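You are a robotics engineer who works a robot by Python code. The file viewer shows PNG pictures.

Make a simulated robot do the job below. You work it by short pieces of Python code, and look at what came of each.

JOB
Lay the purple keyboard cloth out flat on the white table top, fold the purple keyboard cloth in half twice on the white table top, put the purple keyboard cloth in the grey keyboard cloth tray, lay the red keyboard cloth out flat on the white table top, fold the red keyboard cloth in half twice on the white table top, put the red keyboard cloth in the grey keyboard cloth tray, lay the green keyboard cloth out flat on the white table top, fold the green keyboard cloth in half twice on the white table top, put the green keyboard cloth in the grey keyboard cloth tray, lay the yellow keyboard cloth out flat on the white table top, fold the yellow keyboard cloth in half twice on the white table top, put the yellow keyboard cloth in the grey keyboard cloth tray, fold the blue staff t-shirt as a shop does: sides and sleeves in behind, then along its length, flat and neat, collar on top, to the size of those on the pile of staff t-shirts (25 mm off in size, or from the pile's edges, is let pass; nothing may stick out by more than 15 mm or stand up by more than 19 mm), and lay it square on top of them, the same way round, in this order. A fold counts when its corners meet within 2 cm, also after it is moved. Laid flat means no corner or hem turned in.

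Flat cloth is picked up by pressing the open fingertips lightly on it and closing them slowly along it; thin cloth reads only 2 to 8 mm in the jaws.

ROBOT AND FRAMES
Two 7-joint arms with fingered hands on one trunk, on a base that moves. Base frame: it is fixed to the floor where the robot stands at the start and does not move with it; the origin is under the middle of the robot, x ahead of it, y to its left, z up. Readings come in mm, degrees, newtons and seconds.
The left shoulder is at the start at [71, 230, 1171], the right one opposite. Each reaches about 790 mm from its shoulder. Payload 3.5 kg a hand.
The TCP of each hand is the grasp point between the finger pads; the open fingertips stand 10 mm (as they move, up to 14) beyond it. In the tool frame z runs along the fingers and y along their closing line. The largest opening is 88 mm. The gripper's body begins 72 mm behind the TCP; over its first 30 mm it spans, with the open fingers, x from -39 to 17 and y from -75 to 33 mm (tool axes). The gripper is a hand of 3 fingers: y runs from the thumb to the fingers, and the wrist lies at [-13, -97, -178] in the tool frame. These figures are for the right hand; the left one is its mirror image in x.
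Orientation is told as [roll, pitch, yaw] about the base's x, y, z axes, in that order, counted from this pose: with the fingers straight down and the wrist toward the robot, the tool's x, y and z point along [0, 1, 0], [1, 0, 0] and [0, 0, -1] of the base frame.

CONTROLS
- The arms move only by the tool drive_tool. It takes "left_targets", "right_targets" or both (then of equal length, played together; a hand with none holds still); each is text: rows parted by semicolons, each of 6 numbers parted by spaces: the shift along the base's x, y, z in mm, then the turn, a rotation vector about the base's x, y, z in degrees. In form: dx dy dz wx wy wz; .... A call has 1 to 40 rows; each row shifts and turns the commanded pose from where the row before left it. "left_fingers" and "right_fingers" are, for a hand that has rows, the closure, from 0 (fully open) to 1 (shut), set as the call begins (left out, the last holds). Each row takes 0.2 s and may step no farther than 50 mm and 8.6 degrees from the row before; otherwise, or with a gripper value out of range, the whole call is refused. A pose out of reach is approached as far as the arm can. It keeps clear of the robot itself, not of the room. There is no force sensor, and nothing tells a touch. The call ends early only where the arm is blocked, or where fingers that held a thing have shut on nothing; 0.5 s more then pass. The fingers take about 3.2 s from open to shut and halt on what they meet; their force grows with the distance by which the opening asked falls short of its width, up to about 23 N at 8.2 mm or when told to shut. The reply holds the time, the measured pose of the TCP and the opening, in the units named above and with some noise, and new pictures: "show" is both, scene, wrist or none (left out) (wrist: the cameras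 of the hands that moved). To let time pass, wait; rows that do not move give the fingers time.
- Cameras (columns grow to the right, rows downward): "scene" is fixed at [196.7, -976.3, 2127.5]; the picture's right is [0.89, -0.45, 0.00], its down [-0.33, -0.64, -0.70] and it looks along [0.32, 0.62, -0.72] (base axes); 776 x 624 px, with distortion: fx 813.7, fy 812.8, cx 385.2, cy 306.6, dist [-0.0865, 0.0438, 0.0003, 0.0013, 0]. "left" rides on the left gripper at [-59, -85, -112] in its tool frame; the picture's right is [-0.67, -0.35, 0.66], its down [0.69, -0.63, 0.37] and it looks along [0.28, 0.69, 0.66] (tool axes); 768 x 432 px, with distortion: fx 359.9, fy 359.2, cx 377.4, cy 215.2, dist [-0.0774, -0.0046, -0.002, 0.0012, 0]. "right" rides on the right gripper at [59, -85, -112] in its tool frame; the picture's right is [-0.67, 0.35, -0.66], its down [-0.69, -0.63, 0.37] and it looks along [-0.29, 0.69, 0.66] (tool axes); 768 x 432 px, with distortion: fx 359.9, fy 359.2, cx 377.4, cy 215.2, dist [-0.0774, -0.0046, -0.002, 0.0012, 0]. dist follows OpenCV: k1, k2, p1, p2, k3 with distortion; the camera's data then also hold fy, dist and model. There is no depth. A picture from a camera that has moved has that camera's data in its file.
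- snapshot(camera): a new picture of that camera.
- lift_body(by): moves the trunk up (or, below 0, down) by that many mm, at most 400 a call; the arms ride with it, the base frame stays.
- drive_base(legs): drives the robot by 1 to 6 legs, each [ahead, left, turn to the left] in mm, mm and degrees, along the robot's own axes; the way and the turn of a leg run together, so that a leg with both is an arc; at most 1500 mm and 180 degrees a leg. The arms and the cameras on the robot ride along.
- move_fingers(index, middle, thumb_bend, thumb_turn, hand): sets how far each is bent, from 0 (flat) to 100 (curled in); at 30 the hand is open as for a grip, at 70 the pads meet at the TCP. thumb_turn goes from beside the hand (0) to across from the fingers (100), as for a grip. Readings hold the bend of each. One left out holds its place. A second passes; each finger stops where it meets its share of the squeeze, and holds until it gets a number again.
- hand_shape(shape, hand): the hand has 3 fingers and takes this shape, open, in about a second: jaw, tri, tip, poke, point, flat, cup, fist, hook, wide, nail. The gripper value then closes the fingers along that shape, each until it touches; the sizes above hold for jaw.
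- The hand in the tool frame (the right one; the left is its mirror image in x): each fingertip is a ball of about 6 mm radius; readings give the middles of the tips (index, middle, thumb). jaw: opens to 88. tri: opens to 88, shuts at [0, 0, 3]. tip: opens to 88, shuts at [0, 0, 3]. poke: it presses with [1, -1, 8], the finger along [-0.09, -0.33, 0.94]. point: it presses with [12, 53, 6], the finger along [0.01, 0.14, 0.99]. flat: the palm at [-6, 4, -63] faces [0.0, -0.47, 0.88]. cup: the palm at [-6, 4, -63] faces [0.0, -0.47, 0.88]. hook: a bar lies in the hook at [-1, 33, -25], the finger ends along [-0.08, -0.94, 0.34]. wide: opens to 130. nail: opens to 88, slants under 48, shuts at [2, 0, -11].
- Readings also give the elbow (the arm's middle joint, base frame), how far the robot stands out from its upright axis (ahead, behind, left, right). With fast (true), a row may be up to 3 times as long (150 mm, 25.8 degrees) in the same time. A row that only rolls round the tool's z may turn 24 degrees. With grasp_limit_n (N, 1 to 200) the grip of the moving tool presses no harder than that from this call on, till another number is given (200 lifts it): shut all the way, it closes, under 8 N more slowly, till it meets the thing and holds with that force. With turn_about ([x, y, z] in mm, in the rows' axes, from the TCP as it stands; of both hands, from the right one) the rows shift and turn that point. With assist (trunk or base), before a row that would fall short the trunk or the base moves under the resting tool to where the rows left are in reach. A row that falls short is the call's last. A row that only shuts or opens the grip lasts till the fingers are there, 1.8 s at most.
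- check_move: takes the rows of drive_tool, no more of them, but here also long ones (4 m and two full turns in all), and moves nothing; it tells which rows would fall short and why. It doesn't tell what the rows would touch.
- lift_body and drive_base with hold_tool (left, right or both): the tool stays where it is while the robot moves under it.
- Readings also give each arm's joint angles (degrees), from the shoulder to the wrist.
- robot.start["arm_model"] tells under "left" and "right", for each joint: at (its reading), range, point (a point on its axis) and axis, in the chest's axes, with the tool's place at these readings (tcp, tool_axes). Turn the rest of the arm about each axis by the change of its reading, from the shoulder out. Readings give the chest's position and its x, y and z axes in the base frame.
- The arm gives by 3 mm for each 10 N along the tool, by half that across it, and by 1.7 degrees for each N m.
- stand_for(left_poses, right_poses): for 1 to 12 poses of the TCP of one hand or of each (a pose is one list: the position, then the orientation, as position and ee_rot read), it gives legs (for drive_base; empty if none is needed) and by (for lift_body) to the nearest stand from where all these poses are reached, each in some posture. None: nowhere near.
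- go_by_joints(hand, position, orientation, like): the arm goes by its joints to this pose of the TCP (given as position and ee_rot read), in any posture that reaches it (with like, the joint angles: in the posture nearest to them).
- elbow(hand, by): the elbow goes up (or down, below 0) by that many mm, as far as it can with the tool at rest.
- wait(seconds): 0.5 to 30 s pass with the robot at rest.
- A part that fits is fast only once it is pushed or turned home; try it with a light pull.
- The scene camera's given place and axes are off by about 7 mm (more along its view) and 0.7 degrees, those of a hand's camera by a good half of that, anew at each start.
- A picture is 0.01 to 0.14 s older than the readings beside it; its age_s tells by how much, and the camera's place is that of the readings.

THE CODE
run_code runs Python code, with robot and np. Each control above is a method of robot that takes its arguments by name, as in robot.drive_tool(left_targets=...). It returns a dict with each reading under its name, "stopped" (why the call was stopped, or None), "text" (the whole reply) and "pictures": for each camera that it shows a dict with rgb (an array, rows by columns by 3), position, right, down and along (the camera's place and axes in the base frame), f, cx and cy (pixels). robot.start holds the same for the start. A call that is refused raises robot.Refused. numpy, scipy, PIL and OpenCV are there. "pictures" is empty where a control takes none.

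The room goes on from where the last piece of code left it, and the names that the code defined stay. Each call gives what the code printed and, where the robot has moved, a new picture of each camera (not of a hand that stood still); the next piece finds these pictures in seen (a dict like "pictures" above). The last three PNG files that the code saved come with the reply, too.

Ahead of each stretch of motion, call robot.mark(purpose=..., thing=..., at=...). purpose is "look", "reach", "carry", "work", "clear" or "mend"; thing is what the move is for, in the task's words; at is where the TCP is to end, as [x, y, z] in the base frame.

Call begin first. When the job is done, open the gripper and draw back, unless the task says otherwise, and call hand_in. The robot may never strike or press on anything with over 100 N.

Request:
begin()

```text
The code runs in /workdir/runs/start0.
time: 0.0
left_position: [376.5, 278.1, 1357.8]
left_ee_rot: [-0.1, 0.0, 0.0]
left_opening: 87.7
left_shape: jaw
left_bend: [30.0, 30.0, 30.0, 97.0]
left_fingertips: [[-4.7, 49.3, 1.8], [8.8, 49.8, 2.7], [-0.2, -49.7, 1.1]]
left_joint angles: [133.6, 87.3, -60.7, 99.4, 159.9, -141.8, 101.9]
left_elbow: [177.0, 464.0, 1332.0]
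right_position: [339.4, -54.1, 1368.3]
right_ee_rot: [0.1, -0.1, -0.1]
right_opening: 87.6
right_shape: jaw
right_bend: [30.0, 30.0, 30.0, 97.0]
right_fingertips: [[5.4, 49.0, 2.7], [-8.3, 49.7, 2.5], [0.4, -50.1, 0.4]]
right_joint angles: [164.9, 58.2, -91.5, 94.8, 158.7, -116.4, 109.2]
right_elbow: [167.0, -326.0, 1445.0]
trunk travel left (down, up): [-223.0, 232.0]
robot x, y, heading: [2.2, -1.0, -0.0]
stands out: [440.0, 230.0, 530.0, 390.0]
chest position: [15.3, 0.9, 1145.9]
chest axes: [[0.9895, -0.0001, -0.1442], [0.0, 1.0, -0.0008], [0.1442, 0.0008, 0.9895]]
at 0 s; pictures: scene, right, left
```

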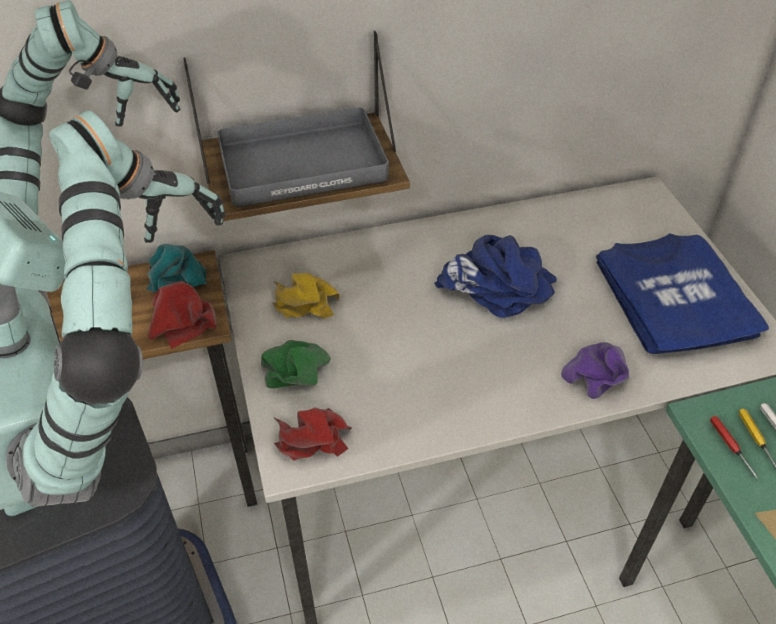

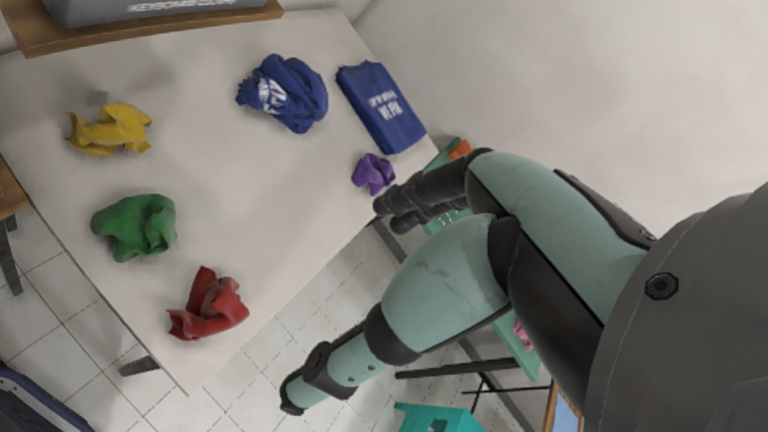

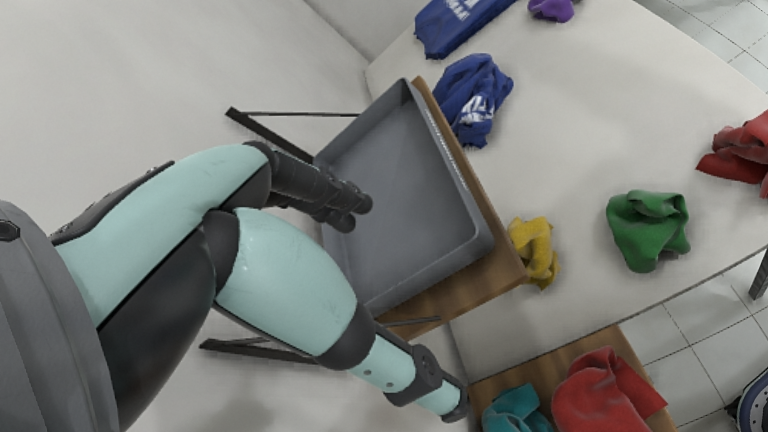

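```python
import numpy as np, cv2, json
from PIL import Image
print(robot.start.keys())
for k,v in robot.start.items():
    if k not in('pictures','text'): print(k, v)
for c,p in robot.start['pictures'].items():
    print(c,{k:(v if k!='rgb' else v.shape) for k,v in p.items()})
im=robot.start['pictures']['scene']['rgb']
Image.fromarray(im).resize((1552,1248),Image.LANCZOS).save('s.png')
print([m for m in dir(robot) if not m.startswith('_')])
```

```text
dict_keys(['stopped', 'text', 'time', 'left_position', 'left_ee_rot', 'left_opening', 'left_shape', 'left_bend', 'left_fingertips', 'left_joint angles', 'left_elbow', 'right_position', 'right_ee_rot', 'right_opening', 'right_shape', 'right_bend', 'right_fingertips', 'right_joint angles', 'right_elbow', 'trunk travel left (down, up)', 'robot x, y, heading', 'stands out', 'chest position', 'chest axes', 'pictures', 'arm_model'])
stopped None
time 0.0
left_position [376.5, 278.1, 1357.8]
left_ee_rot [-0.1, 0.0, 0.0]
left_opening 87.7
left_shape jaw
left_bend [30.0, 30.0, 30.0, 97.0]
left_fingertips [[-4.7, 49.3, 1.8], [8.8, 49.8, 2.7], [-0.2, -49.7, 1.1]]
left_joint angles [133.6, 87.3, -60.7, 99.4, 159.9, -141.8, 101.9]
left_elbow [177.0, 464.0, 1332.0]
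right_position [339.4, -54.1, 1368.3]
right_ee_rot [0.1, -0.1, -0.1]
right_opening 87.6
right_shape jaw
right_bend [30.0, 30.0, 30.0, 97.0]
right_fingertips [[5.4, 49.0, 2.7], [-8.3, 49.7, 2.5], [0.4, -50.1, 0.4]]
right_joint angles [164.9, 58.2, -91.5, 94.8, 158.7, -116.4, 109.2]
right_elbow [167.0, -326.0, 1445.0]
trunk travel left (down, up) [-223.0, 232.0]
robot x, y, heading [2.2, -1.0, -0.0]
stands out [440.0, 230.0, 530.0, 390.0]
chest position [15.3, 0.9, 1145.9]
chest axes [[0.9895, -0.0001, -0.1442], [0.0, 1.0, -0.0008], [0.1442, 0.0008, 0.9895]]
arm_model {'left': {'at': [133.61, 87.31, -60.74, 99.35, 159.9, -141.78, 101.87], 'range': [[-66.0, 170.0], [-23.0, 147.0], [-147.0, 147.0], [2.0, 144.0], [-164.0, 164.0], [-164.0, 164.0], [-172.0, 172.0]], 'point': [[37.4, 172.1, 1.1], [51.8, 229.5, 33.3], [73.9, 304.4, 78.8], [132.9, 463.0, 207.7], [160.5, 421.5, 289.6], [201.7, 288.7, 425.5], [240.9, 288.7, 386.9]], 'axis': [[0.0007, -0.9551, -0.2963], [-0.6912, -0.2146, 0.6901], [-0.2451, -0.8287, -0.5032], [0.9353, -0.0654, -0.3478], [-0.2121, 0.6832, -0.6988], [-0.951, 0.1784, -0.2527], [-0.7124, 0.0005, 0.7018]], 'slides': [False, False, False, False, False, False, False], 'tcp': [323.6, 275.9, 263.8], 'tool_axes': [[0.0004, 1.0, -0.0003], [0.9892, -0.0004, 0.1466], [0.1466, -0.0004, -0.9892]]}, 'right': {'at': [164.94, 58.17, -91.45, 94.78, 158.68, -116.42, 109.23], 'range': [[-66.0, 170.0], [-23.0, 147.0], [-147.0, 147.0], [2.0, 144.0], [-164.0, 164.0], [-164.0, 164.0], [-172.0, 172.0]], 'point': [[37.5, -174.0, 0.8], [42.6, -229.8, 38.2], [60.1, -267.0, 118.6], [106.7, -327.6, 317.1], [128.9, -251.6, 371.2], [163.3, -69.4, 429.7], [202.5, -69.3, 391.2]], 'axis': [[-0.0005, -0.9556, 0.2947], [0.9662, -0.0765, -0.2462], [0.1943, -0.4117, 0.8904], [-0.9616, 0.0995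, 0.2558], [0.177, 0.937, 0.301], [0.9303, 0.283, 0.2334], [0.7132, 0.0014, -0.701]], 'slides': [False, False, False, False, False, False, False], 'tcp': [285.4, -56.4, 268.2], 'tool_axes': [[0.0014, 1.0, 0.0035], [0.989, -0.0019, 0.1477], [0.1477, 0.0032, -0.989]]}}
scene {'position': array([ 196.7, -976.3, 2127.5]), 'right': array([ 0.891, -0.454,  0.   ]), 'down': array([-0.3255, -0.6387, -0.6972]), 'along': array([ 0.3166,  0.6212, -0.7168]), 'f': 813.7, 'cx': 385.2, 'cy': 306.6, 'fy': 812.8, 'dist': array([-0.0865,  0.0438,  0.0003,  0.0013,  0.    ]), 'model': 'radial', 'age_s': 0.094, 'rgb': (624, 776, 3)}
right {'position': array([ 253.7,    3.5, 1481.6]), 'right': array([ 0.3459, -0.6707,  0.6562]), 'down': array([-0.6295, -0.6846, -0.3677]), 'along': array([ 0.6958, -0.2859, -0.6589]), 'f': 359.9, 'cx': 377.4, 'cy': 215.2, 'fy': 359.2, 'dist': array([-0.0774, -0.0046, -0.002 ,  0.0012,  0.    ]), 'model': 'radial', 'age_s': 0.104, 'rgb': (432, 768, 3)}
left {'position': array([ 291. ,  218.2, 1470.6]), 'right': array([-0.3474, -0.672 , -0.6541]), 'down': array([-0.6291,  0.6842, -0.3689]), 'along': array([ 0.6954,  0.2834, -0.6604]), 'f': 359.9, 'cx': 377.4, 'cy': 215.2, 'fy': 359.2, 'dist': array([-0.0774, -0.0046, -0.002 ,  0.0012,  0.    ]), 'model': 'radial', 'age_s': 0.115, 'rgb': (432, 768, 3)}
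['Refused', 'start']
at 0 s; pictures: s.png
```

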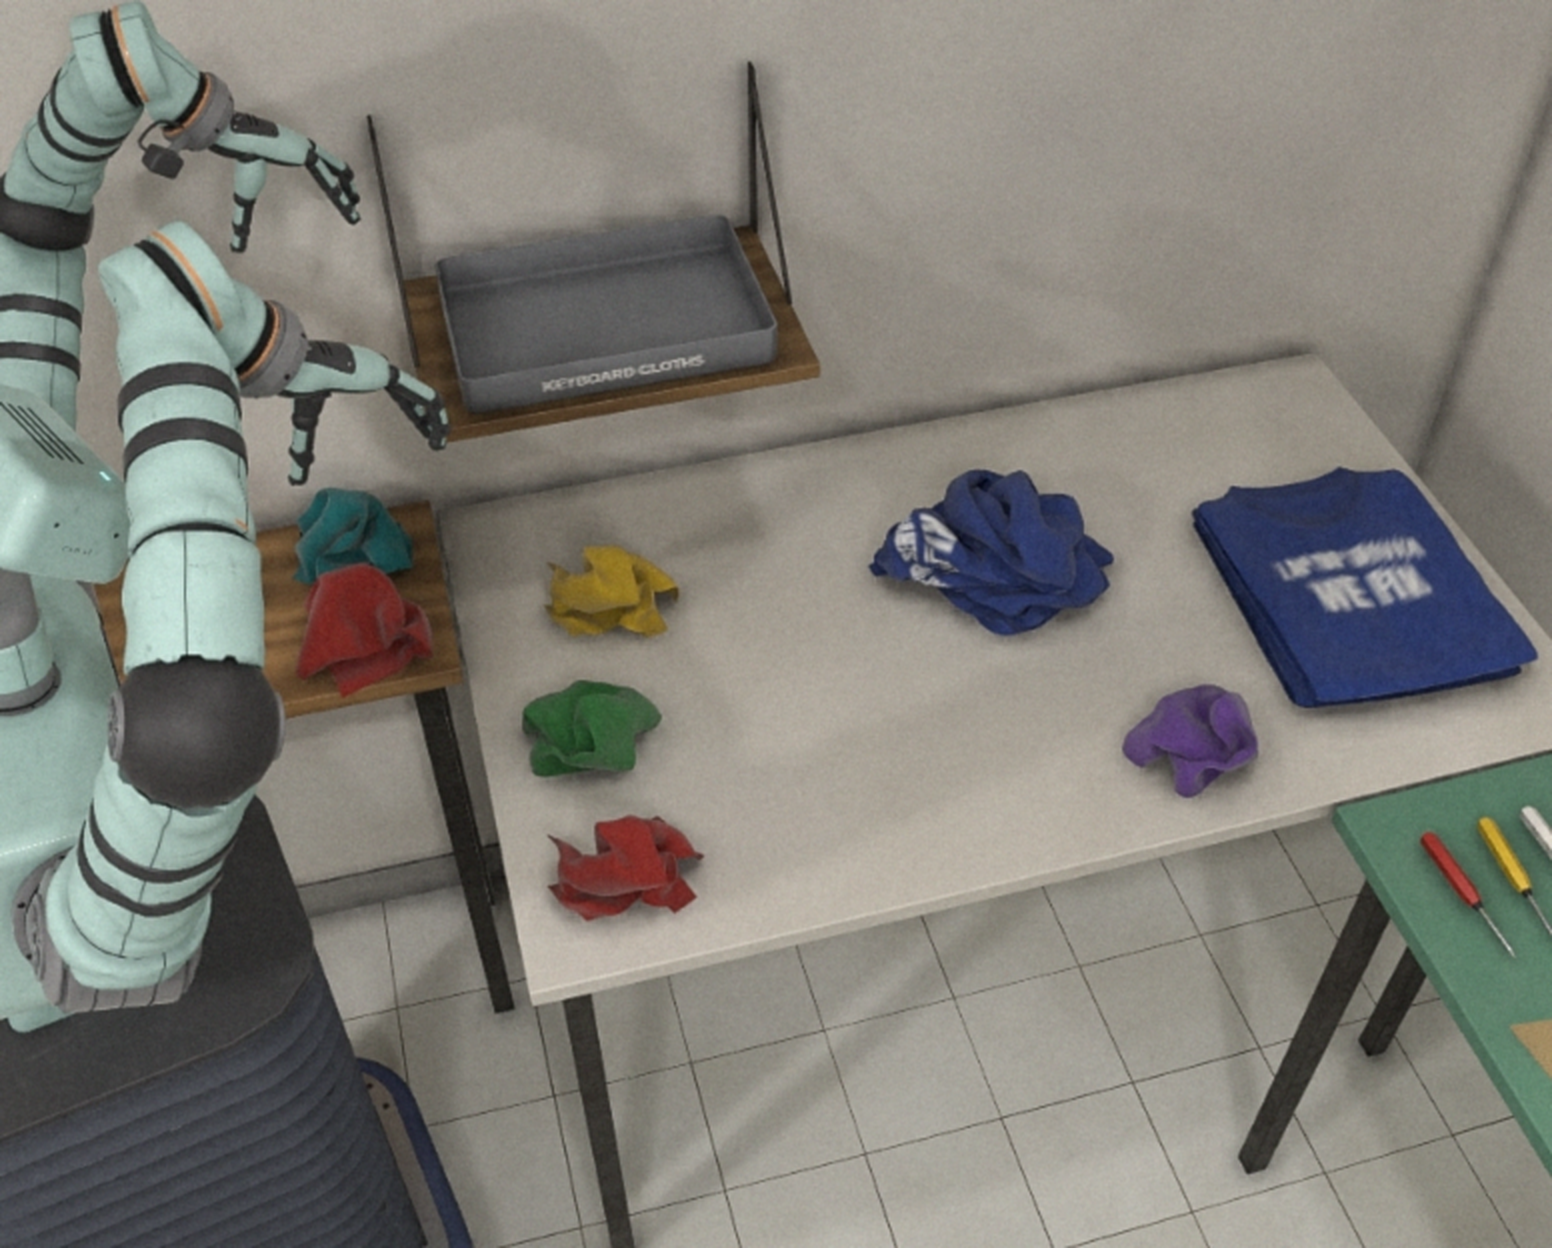

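```python
def Kd(p):
    K=np.array([[p['f'],0,p['cx']],[0,p.get('fy',p['f']),p['cy']],[0,0,1.]])
    return K,np.array(p.get('dist',np.zeros(5)),float)
def Rm(p):
    R=np.array([p['right'],p['down'],p['along']],float)
    U,S,Vt=np.linalg.svd(R); return U@Vt
def ray(p,u,v):
    K,d=Kd(p)
    x=cv2.undistortPointsIter(np.array([[[u,v]]],float),K,d,None,None,(3,100,1e-9))[0,0]
    r=Rm(p).T@np.array([x[0],x[1],1.]); return np.array(p['position'],float),r/np.linalg.norm(r)
def onz(p,u,v,z):
    o,r=ray(p,u,v); return o+r*(z-o[2])/r[2]
def proj(p,P):
    P=np.atleast_2d(np.array(P,float)); K,d=Kd(p)
    Q=(P-np.array(p['position']))@Rm(p).T
    x=Q[:,0]/Q[:,2]; y=Q[:,1]/Q[:,2]; r2=x*x+y*y
    k=1+d[0]*r2+d[1]*r2*r2+d[4]*r2**3
    xd=x*k+2*d[2]*x*y+d[3]*(r2+2*x*x); yd=y*k+d[2]*(r2+2*y*y)+2*d[3]*x*y
    uv=np.stack([K[0,0]*xd+K[0,2],K[1,1]*yd+K[1,2]],1)
    uv[(Q[:,2]<=0)|(r2>3.2)]=-1000
    return uv
def tri(obs):
    A=np.zeros((3,3));b=np.zeros(3);rs=[]
    for p,u,v in obs:
        o,r=ray(p,u,v);M=np.eye(3)-np.outer(r,r);A+=M;b+=M@o;rs.append((o,M))
    X=np.linalg.solve(A,b); return X,[round(float(np.linalg.norm(M@(X-o))),1) for o,M in rs]
P0=robot.start['pictures']
Image.fromarray(P0['right']['rgb']).resize((1536,864),Image.LANCZOS).save('r.png')
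Image.fromarray(P0['left']['rgb']).resize((1536,864),Image.LANCZOS).save('l.png')
S=P0['scene'];Rr=P0['right'];L=P0['left']
print(tri([(S,266,497),(Rr,189,392)]))
print(tri([(S,656,177),(Rr,340,9),(L,367,66)]))
```

```text
(array([ 359.83994124, -153.88678487,  778.91587412]), [2.6, 2.6])
(array([1631.45362218,  250.96633496,  806.94204063]), [18.9, 11.4, 13.3])
at 0 s; pictures: r.png, l.png
```

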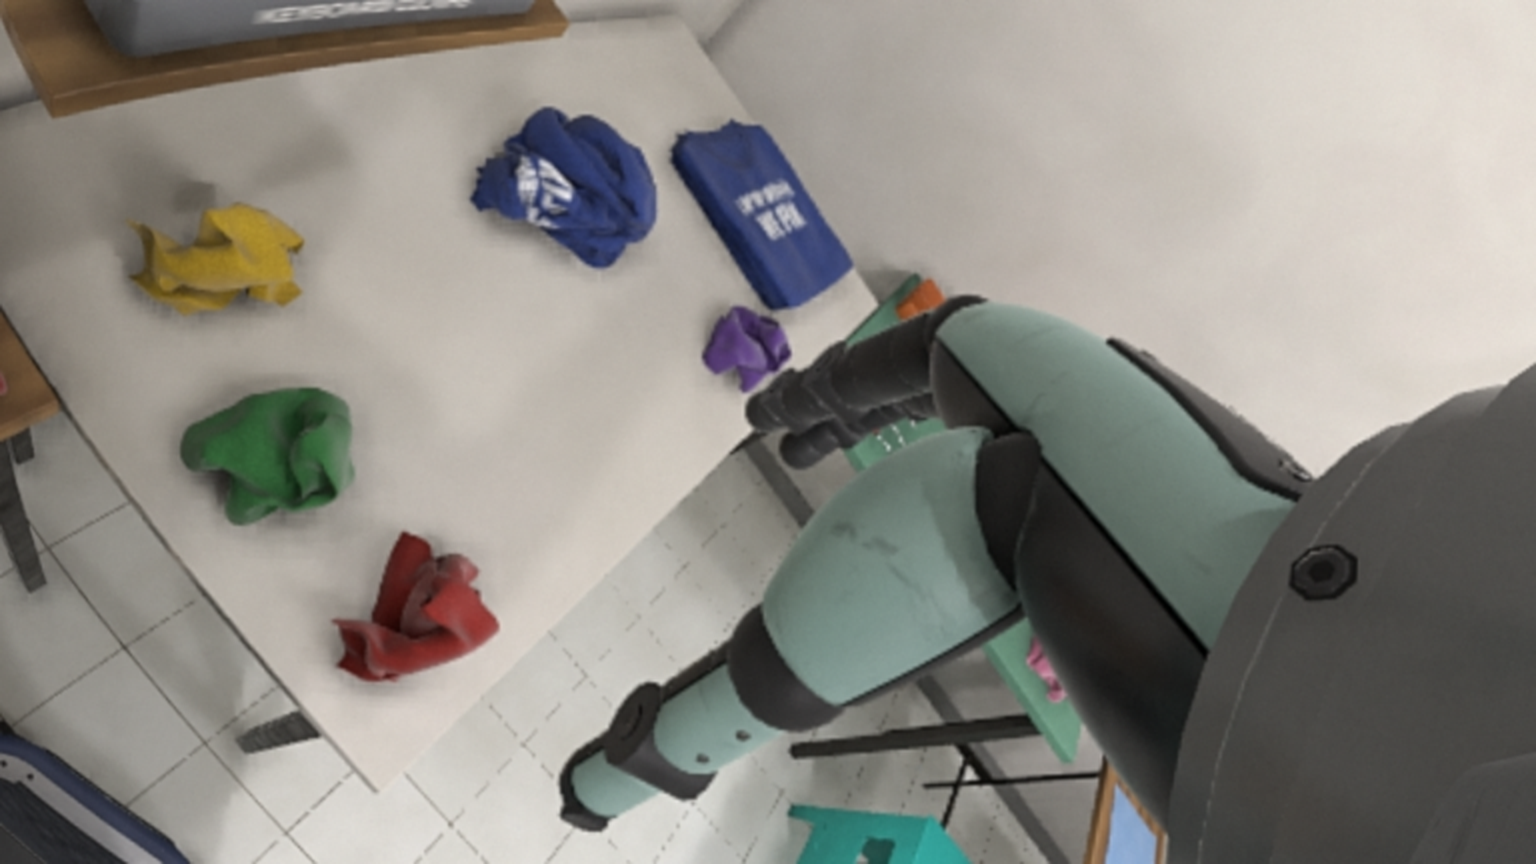

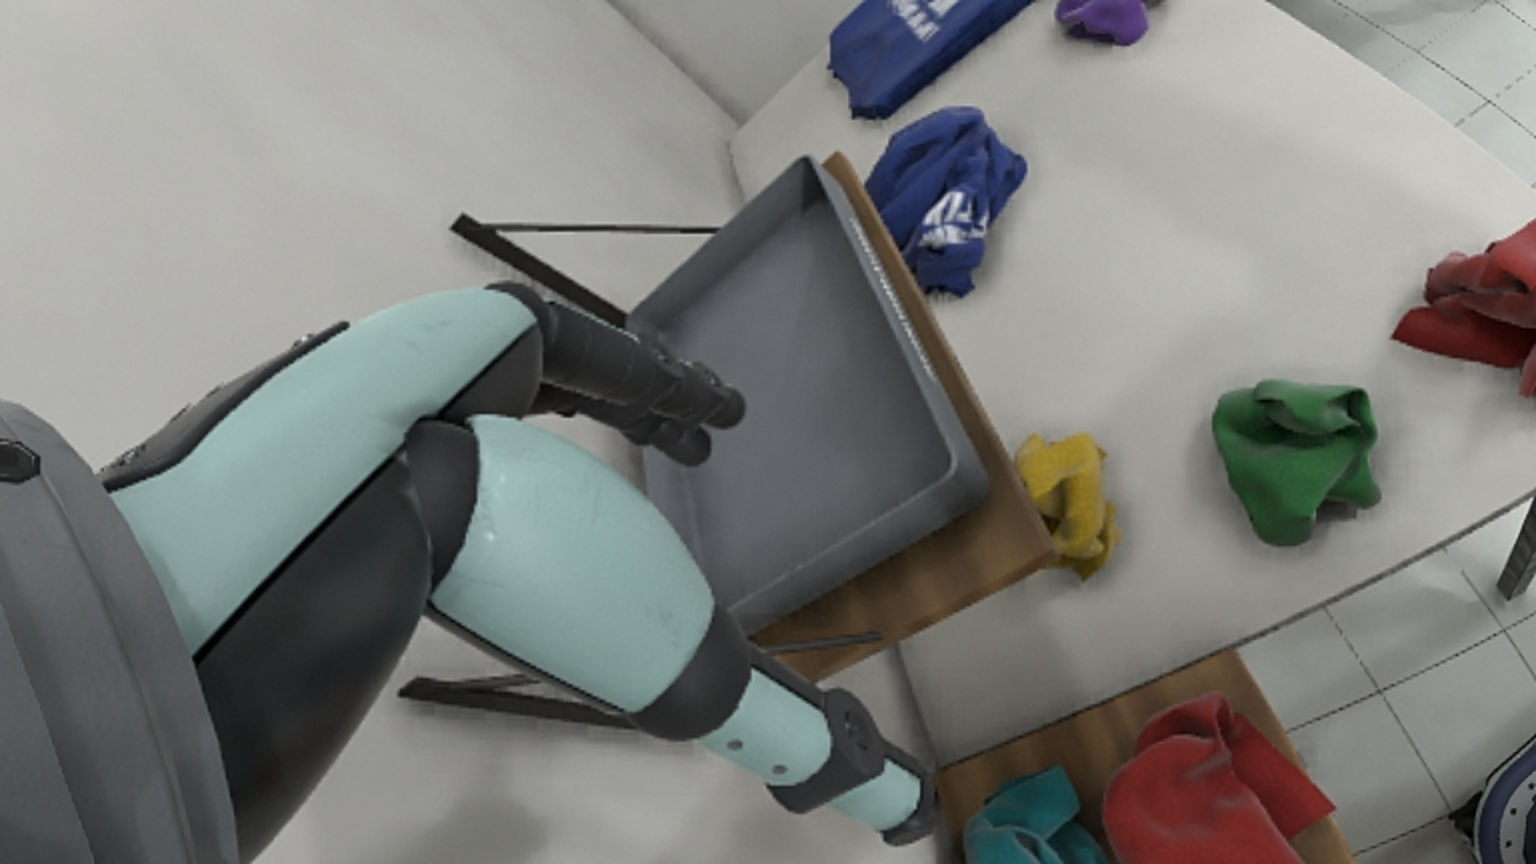

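```python
def ortho(p,z,x0,x1,y0,y1,s=1.0,grid=100,fr=None):
    # image: right=+x, up=+y (in frame fr: origin, angle)
    xs=np.arange(x0,x1,1/s); ys=np.arange(y1,y0,-1/s)
    X,Y=np.meshgrid(xs,ys)
    P=np.stack([X.ravel(),Y.ravel(),np.full(X.size,z)],1)
    if fr is not None: P=fr(P)
    uv=proj(p,P).astype(np.float32)
    im=cv2.remap(np.ascontiguousarray(p['rgb']),uv[:,0].reshape(X.shape),uv[:,1].reshape(X.shape),cv2.INTER_CUBIC)
    if grid:
        ov=im.copy()
        for gx in np.arange(np.ceil(x0/grid)*grid,x1,grid):
            u=int((gx-x0)*s); cv2.line(ov,(u,0),(u,im.shape[0]),(0,255,255),1)
        for gy in np.arange(np.ceil(y0/grid)*grid,y1,grid):
            v=int((y1-gy)*s); cv2.line(ov,(0,v),(im.shape[1],v),(0,255,255),1)
        im=cv2.addWeighted(ov,0.3,im,0.7,0)
        for gx in np.arange(np.ceil(x0/grid)*grid,x1,grid):
            u=int((gx-x0)*s); cv2.putText(im,str(int(gx)),(u+2,12),0,0.4,(255,0,0),1)
        for gy in np.arange(np.ceil(y0/grid)*grid,y1,grid):
            v=int((y1-gy)*s); cv2.putText(im,str(int(gy)),(2,v-2),0,0.4,(255,0,0),1)
    return im
def save(im,n): Image.fromarray(im).save(n)
save(ortho(S,780,-100,1900,-1000,800,0.7),'o1.png')
save(ortho(Rr,780,-100,1900,-1000,800,0.7),'o2.png')
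save(ortho(L,780,-100,1900,-1000,800,0.7),'o3.png')
```

```text
at 0 s; pictures: o1.png, o2.png, o3.png
```

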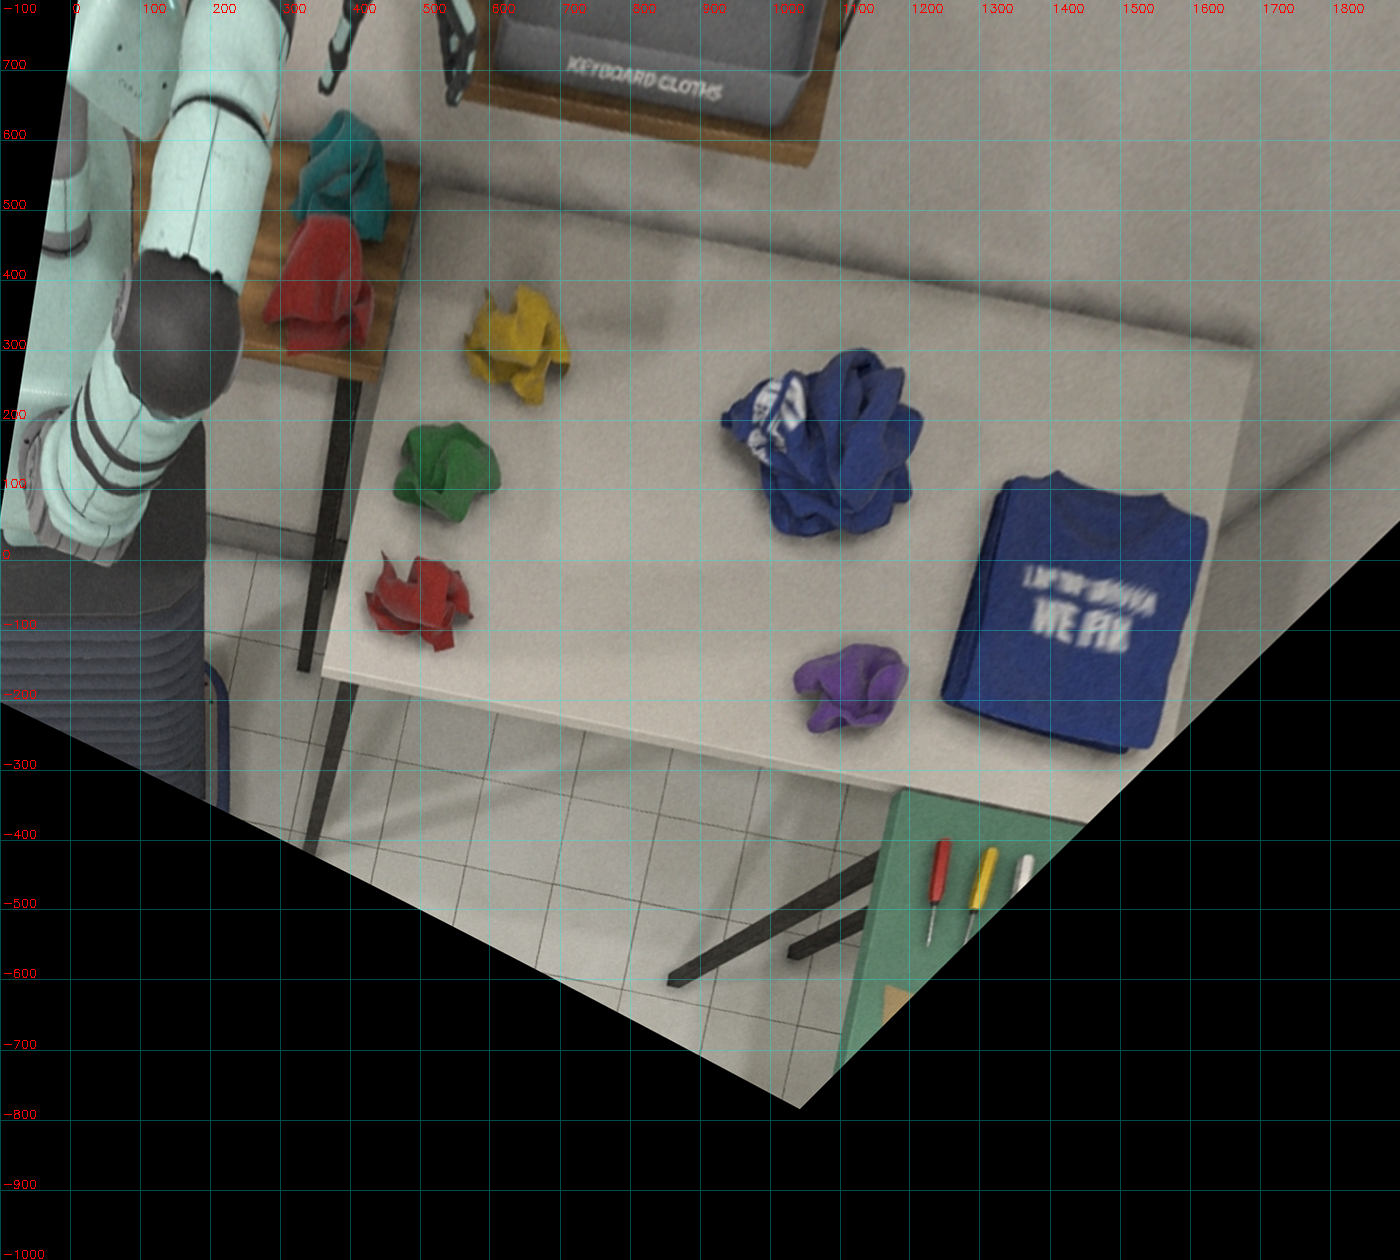

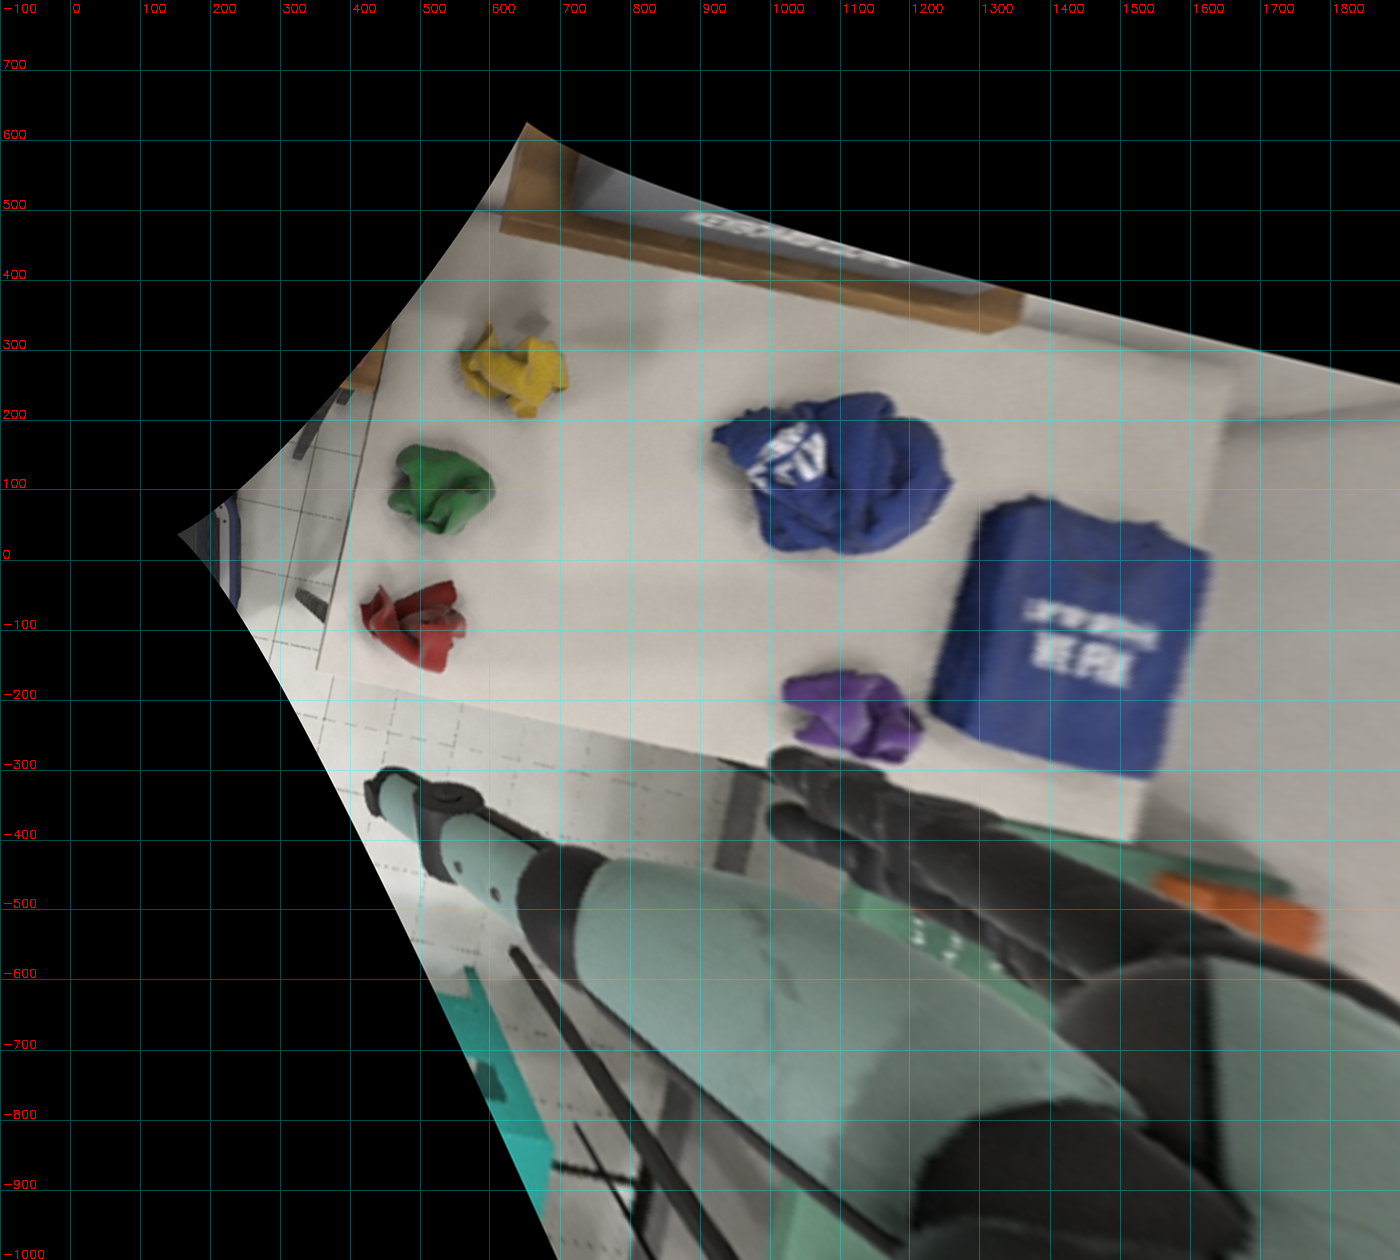

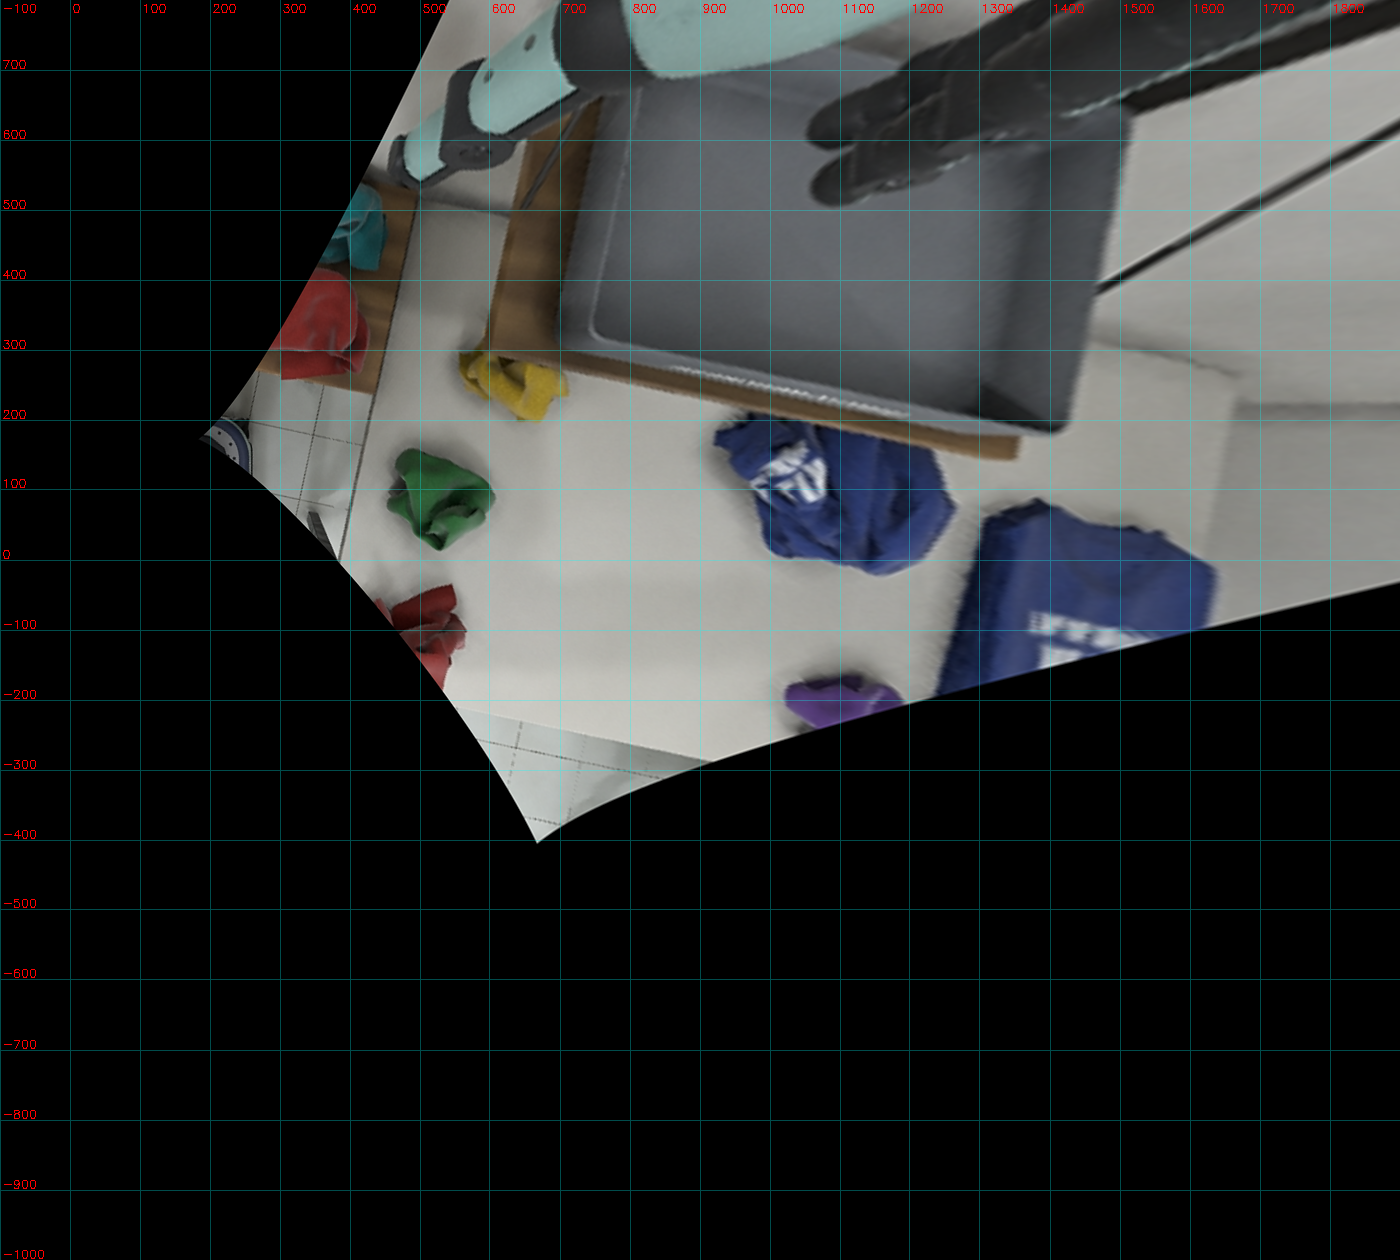

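```python
import time, os
print(os.cpu_count())
# shelf corners (top), tray rim corners
print('shelf FL',tri([(S,224,217),(Rr,24,48),(L,528,277)]))
print('shelf FR',tri([(S,409,183),(Rr,283,10),(L,419,76)]))
print('tray rim FL',tri([(S,231,190),(L,477,236)]))
print('tray rim FR',tri([(S,388,163),(L,403,78)]))
print('tray foot FL',tri([(S,236,205),(Rr,64,27)]))
print('table corner', tri([(S,265.5,497),(Rr,189,395)]))
print('side table corner', tri([(S,230,335),(Rr,29,200),(L,618,325)]))
print('yellow tip', tri([(S,274,280),(Rr,66,111)]))
print('red tip', tri([(S,274,417),(Rr,166,310)]))
for z in (0,200,400): print('stool',z,onz(Rr,395,403,z),onz(Rr,466,408,z),onz(Rr,485,431,z))
for uv in [(397,375),(463,392),(517,387)]: print('floor',onz(Rr,*uv,0))
print('leg',onz(S,626,583,0),onz(S,686,525,0),onz(S,252,505,0))
save(ortho(S,0,-300,2100,-1500,700,0.5),'o1.png')
save(ortho(Rr,0,-300,2100,-1500,700,0.5),'o2.png')
```

```text
2
shelf FL (array([ 460.33256373,  265.1549818 , 1105.18968205]), [16.0, 7.1, 9.9])
shelf FR (array([ 838.94248803,  183.08041894, 1114.18431692]), [8.7, 4.9, 4.3])
tray rim FL (array([ 494.60408552,  267.78021678, 1165.66448043]), [4.5, 4.5])
tray rim FR (array([ 802.6159849 ,  205.20026119, 1162.46891228]), [7.8, 7.8])
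tray foot FL (array([ 497.39118822,  260.55346361, 1128.64119582]), [7.4, 7.4])
table corner (array([ 356.98970466, -156.0020318 ,  782.85290245]), [4.1, 4.1])
side table corner (array([428.39816606, 234.87310849, 815.85774192]), [6.3, 1.6, 5.5])
yellow tip (array([566.69594481, 310.37936551, 854.24424048]), [6.8, 6.8])
red tip (array([430.07798676, -31.68698535, 840.00673601]), [4.4, 4.4])
stool 0 [  928.48949354 -1231.79467986     0.        ] [ 1177.64628805 -1774.18533901     0.        ] [ 1136.58607877 -1993.52738596     0.        ]
stool 200 [  837.40019905 -1065.04323819   200.        ] [ 1052.92351699 -1534.21701571   200.        ] [ 1017.40599254 -1723.95025503   200.        ]
stool 400 [ 746.31090457 -898.29179653  400.        ] [  928.20074592 -1294.24869241   400.        ] [  898.22590631 -1454.37312409   400.        ]
floor [ 1.05964100e+03 -1.18507241e+03  2.27373675e-13]
floor [ 1251.94943625 -1717.990764       0.        ]
floor [ 1592.47037891 -2286.88808977     0.        ]
leg [1244.7175276 -388.8622003    0.       ] [1514.94767454 -327.55614174    0.        ] [410.9846195 314.8151594   0.       ]
at 0 s; pictures: o1.png, o2.png
```

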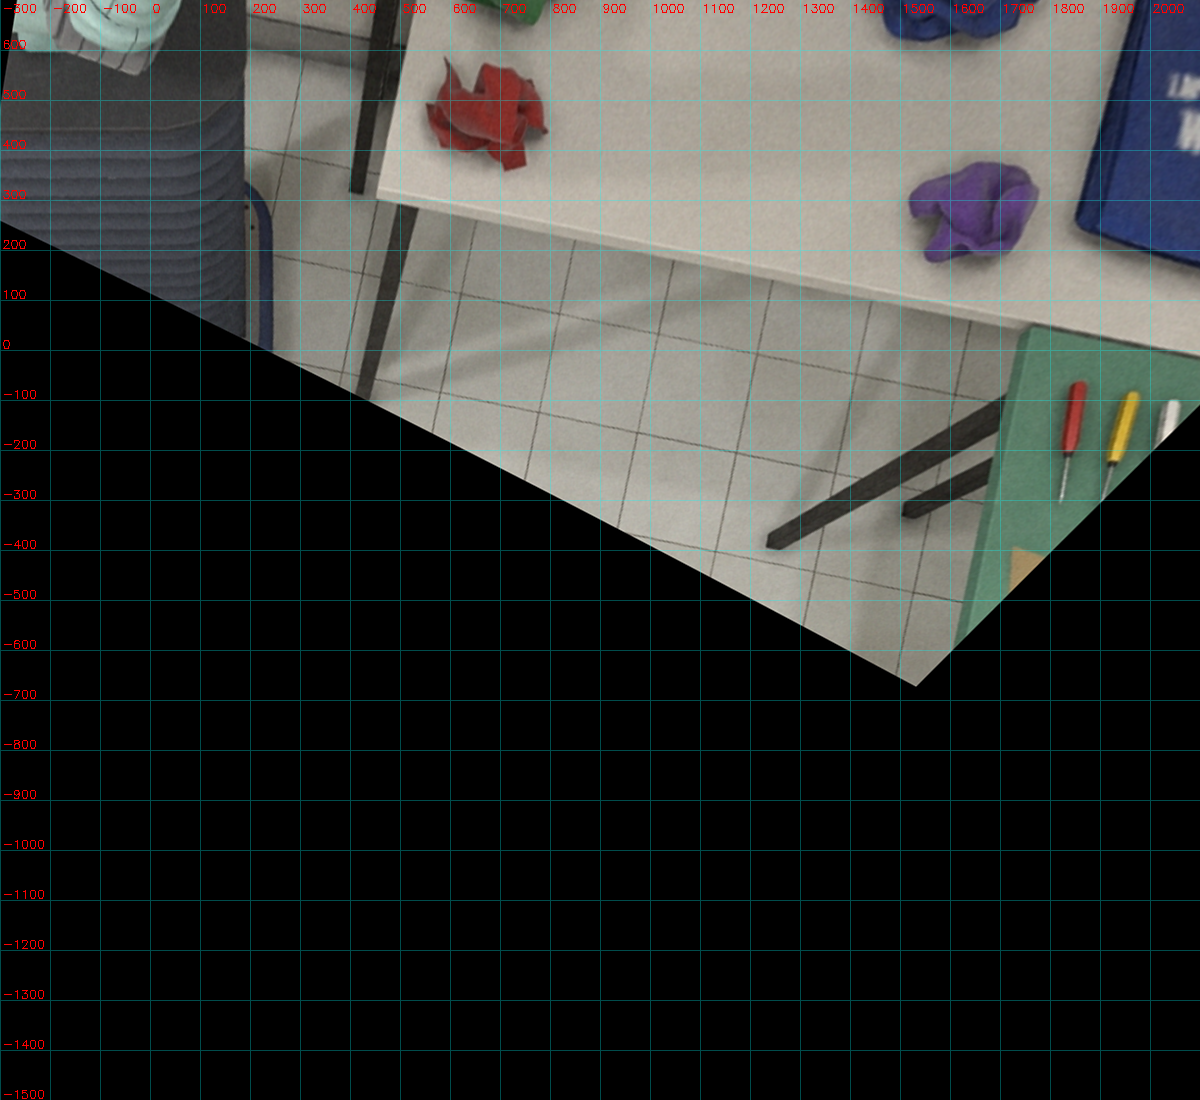

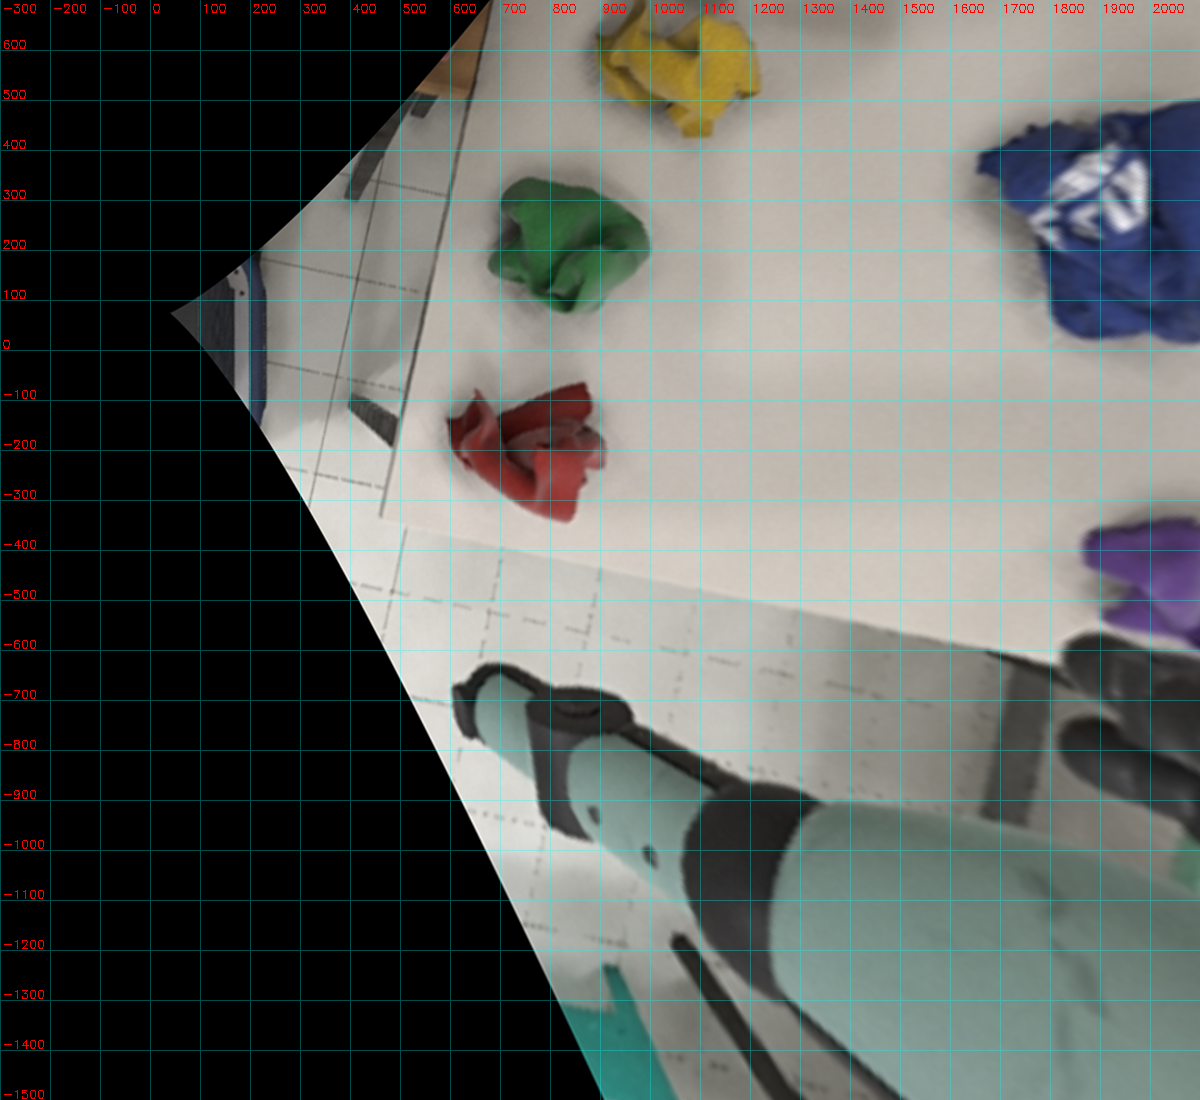

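```python
from scipy.spatial.transform import Rotation as Rot, Slerp
np.set_printoptions(precision=1,suppress=True,linewidth=160)
TA=np.radians(-11.8); TO=np.array([357.,-156.,780.])
RT=Rot.from_euler('z',TA).as_matrix()
def T2B(P): return np.asarray(P,float)@RT.T+TO
def B2T(P): return (np.asarray(P,float)-TO)@RT
R0=np.array([[0,1,0],[1,0,0],[0,0,-1.]]).T
def ori(yaw=0,tilt=0,roll=0):
    # base-frame rotation of the tool; yaw 0 = facing the wall (+v); tilt>0 = fingers point forward
    return Rot.from_euler('z',np.degrees(TA)+90+yaw,degrees=True).as_matrix()@Rot.from_euler('y',-tilt,degrees=True).as_matrix()@Rot.from_euler('x',roll,degrees=True).as_matrix()@R0
def rpy2R(e): return Rot.from_euler('xyz',e,degrees=True).as_matrix()@R0
def R2rpy(R): return Rot.from_matrix(R@R0.T).as_euler('xyz',degrees=True)
def R2ytr(R):
    M=Rot.from_euler('z',-(np.degrees(TA)+90),degrees=True).as_matrix()@R@R0.T
    e=Rot.from_matrix(M).as_euler('xyz',degrees=True); return np.array([e[2],-e[1],e[0]])
ST=dict(robot.start); CMD={}
def meas(h): return np.array(ST[h+'_position'],float),rpy2R(ST[h+'_ee_rot'])
def sync(hs=('left','right')):
    for h in hs: CMD[h]=meas(h)
sync()
def upd(r):
    for k,v in r.items():
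        if k not in('pictures',): ST[k]=v
    return r
def status():
    for h in('left','right'):
        p,R=meas(h); print(h,'T',B2T(p),'ytr',R2ytr(R),'open',ST[h+'_opening'],'err',(p-CMD[h][0])@RT,'elbow',B2T(ST[h+'_elbow']),'q',np.array(ST[h+'_joint angles']).round(0))
    b=ST['robot x, y, heading']; print('t',ST['time'],'base',B2T([b[0],b[1],780])[:2],round(b[2]-np.degrees(TA)-90,1),'chest',B2T(ST['chest position']),'bow',round(np.degrees(np.arcsin(-ST['chest axes'][0][2])),1),ST['trunk travel left (down, up)'],'stopped',ST['stopped'])
def topv(p,u0,u1,v0,v1,s=1.0,h=0,grid=50): return ortho(p,h,u0,u1,v0,v1,s,grid,T2B)
def pose(P,R): return list(map(float,T2B(P)))+list(map(float,R2rpy(R)))
for name,l,r in [('work',[pose((320,170,0),ori(-30))],[pose((540,170,0),ori(30))]),('tray',[pose((205,550,350),ori(0,35))],None),('pile',None,[pose((1030,262,40),ori(-45,20))])]:
    kw={}
    if l: kw['left_poses']=l
    if r: kw['right_poses']=r
    x=robot.stand_for(**kw); print(name,x)
print(robot.check_move(right_targets='0 -100 -50 0 0 -60')['text'])
```

```text
work {'stopped': None, 'text': 'legs: [[300.0, -375.0, 0.0], [0.0, 0.0, 60.0]]\nby: -200.0', 'legs': [[300.0, -375.0, 0.0], [0.0, 0.0, 60.0]], 'by': -200.0, 'pictures': {}}
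tray {'stopped': None, 'text': 'legs: [[75.0, 0.0, 0.0]]\nby: -100.0', 'legs': [[75.0, 0.0, 0.0]], 'by': -100.0, 'pictures': {}}
pile {'stopped': None, 'text': 'legs: [[600.0, -300.0, 0.0], [0.0, 0.0, 60.0]]\nby: -100.0', 'legs': [[600.0, -300.0, 0.0], [0.0, 0.0, 60.0]], 'by': -100.0, 'pictures': {}}
right hand would fall short: row 1 (row 1: joint 1, 5 at its end (1 is at the shoulder); short by 68.0 mm and 37.0 degrees; another posture of the arm reaches the last pose; with assist the robot looks for a place from which the rows are in reach)
right fingertips at the last pose, as now bent (base frame): [[367.0, -195.0, 1318.0], [355.0, -203.0, 1317.0], [313.0, -112.0, 1319.0]]
at 0 s; pictures: scene
```

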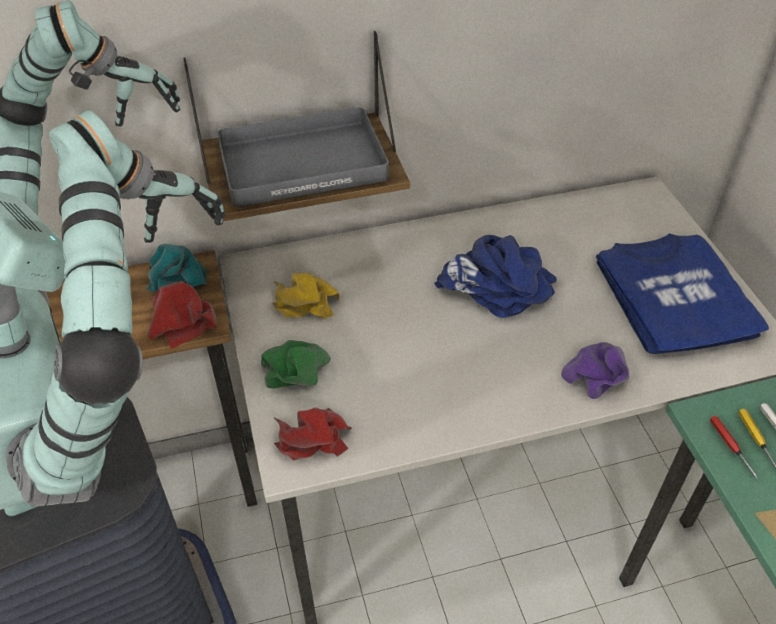

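```python
def snap(c,n=1):
    ps=[robot.snapshot(camera=c)['pictures'][c] for i in range(n)]
    p=dict(ps[-1])
    if n>1:
        p['rgb']=np.mean([q['rgb'] for q in ps],0).round().astype(np.uint8)
        for k in('position','right','down','along'): p[k]=np.mean([q[k] for q in ps],0)
    return p
t=time.time()
S0=snap('scene',10); R0p=snap('right',6); L0p=snap('left',6)
print(time.time()-t)
def crop(p,u0,v0,u1,v1,s=4):
    im=p['rgb'] if isinstance(p,dict) else p
    return cv2.resize(im[v0:v1,u0:u1],None,fx=s,fy=s,interpolation=cv2.INTER_CUBIC)
def gam(im,g=0.7): return (255*(im/255.)**g).astype(np.uint8)
save(gam(crop(S0,420,200,776,420,4)),'a.png')
save(gam(crop(S0,240,250,380,480,4)),'b.png')
AM=robot.start['arm_model']
def fk(h,q,full=False):
    m=AM[h]; R=np.eye(3); t=np.zeros(3); pts=[];axs=[]
    for i in range(7):
        a=np.array(m['axis'][i]);a=a/np.linalg.norm(a); p=np.array(m['point'][i])
        pts.append(R@p+t); axs.append(R@a)
        Ri=Rot.from_rotvec(a*np.radians(q[i]-m['at'][i])).as_matrix()
        t=R@(p-Ri@p)+t; R=R@Ri
    P=R@np.array(m['tcp'])+t; Rt=R@np.array(m['tool_axes']).T
    return (P,Rt,np.array(pts),np.array(axs)) if full else (P,Rt)
for h in('left','right'):
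    P,Rt,pts,axs=fk(h,AM[h]['at'],True)
    C=np.array(ST['chest axes']).T; print(C@P+ST['chest position'], ST[h+'_position'], (pts@C.T+ST['chest position']))
print(fk('left',[0,0,0,0,0,0,0],True))
```

```text
7.462155818939209
[ 373.5  277.  1360. ] [376.5, 278.1, 1357.8] [[  52.5  173.  1141.5]
 [  71.4  230.4 1171.2]
 [  99.8  305.4 1213. ]
 [ 176.8  464.1 1331.9]
 [ 215.9  422.6 1409. ]
 [ 276.2  289.9 1537.6]
 [ 309.5  289.9 1493.8]]
[ 336.4  -55.3 1370.2] [339.4, -54.1, 1368.3] [[  52.5 -173.1 1141.4]
 [  63.  -228.9 1177.7]
 [  91.9 -266.  1254.8]
 [ 166.6 -326.5 1444.5]
 [ 196.4 -250.4 1494.8]
 [ 238.8  -68.2 1547.6]
 [ 272.1  -68.1 1503.8]]
(array([   9.5,  227.4, -786.3]), array([[ 0. ,  0.8, -0.6],
       [ 1. ,  0. ,  0. ],
       [ 0. , -0.6, -0.8]]), array([[  37.4,  172.1,    1.1],
       [  37.3,  239.5,    1.1],
       [  37.6,  239.6,  -89.3],
       [  66.9,  239.8, -299.9],
       [  38.3,  239.8, -391.4],
       [  38.7,  239.9, -585.9],
       [  38.8,  240. , -640.9]]), array([[ 0. , -1. , -0.3],
       [ 1. ,  0. ,  0. ],
       [-0. , -0. ,  1. ],
       [ 0. , -1. , -0. ],
       [-0. , -0. ,  1. ],
       [-0. , -0.9,  0.5],
       [-0. , -0. ,  1. ]]))
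at 0 s; pictures: a.png, b.png
```

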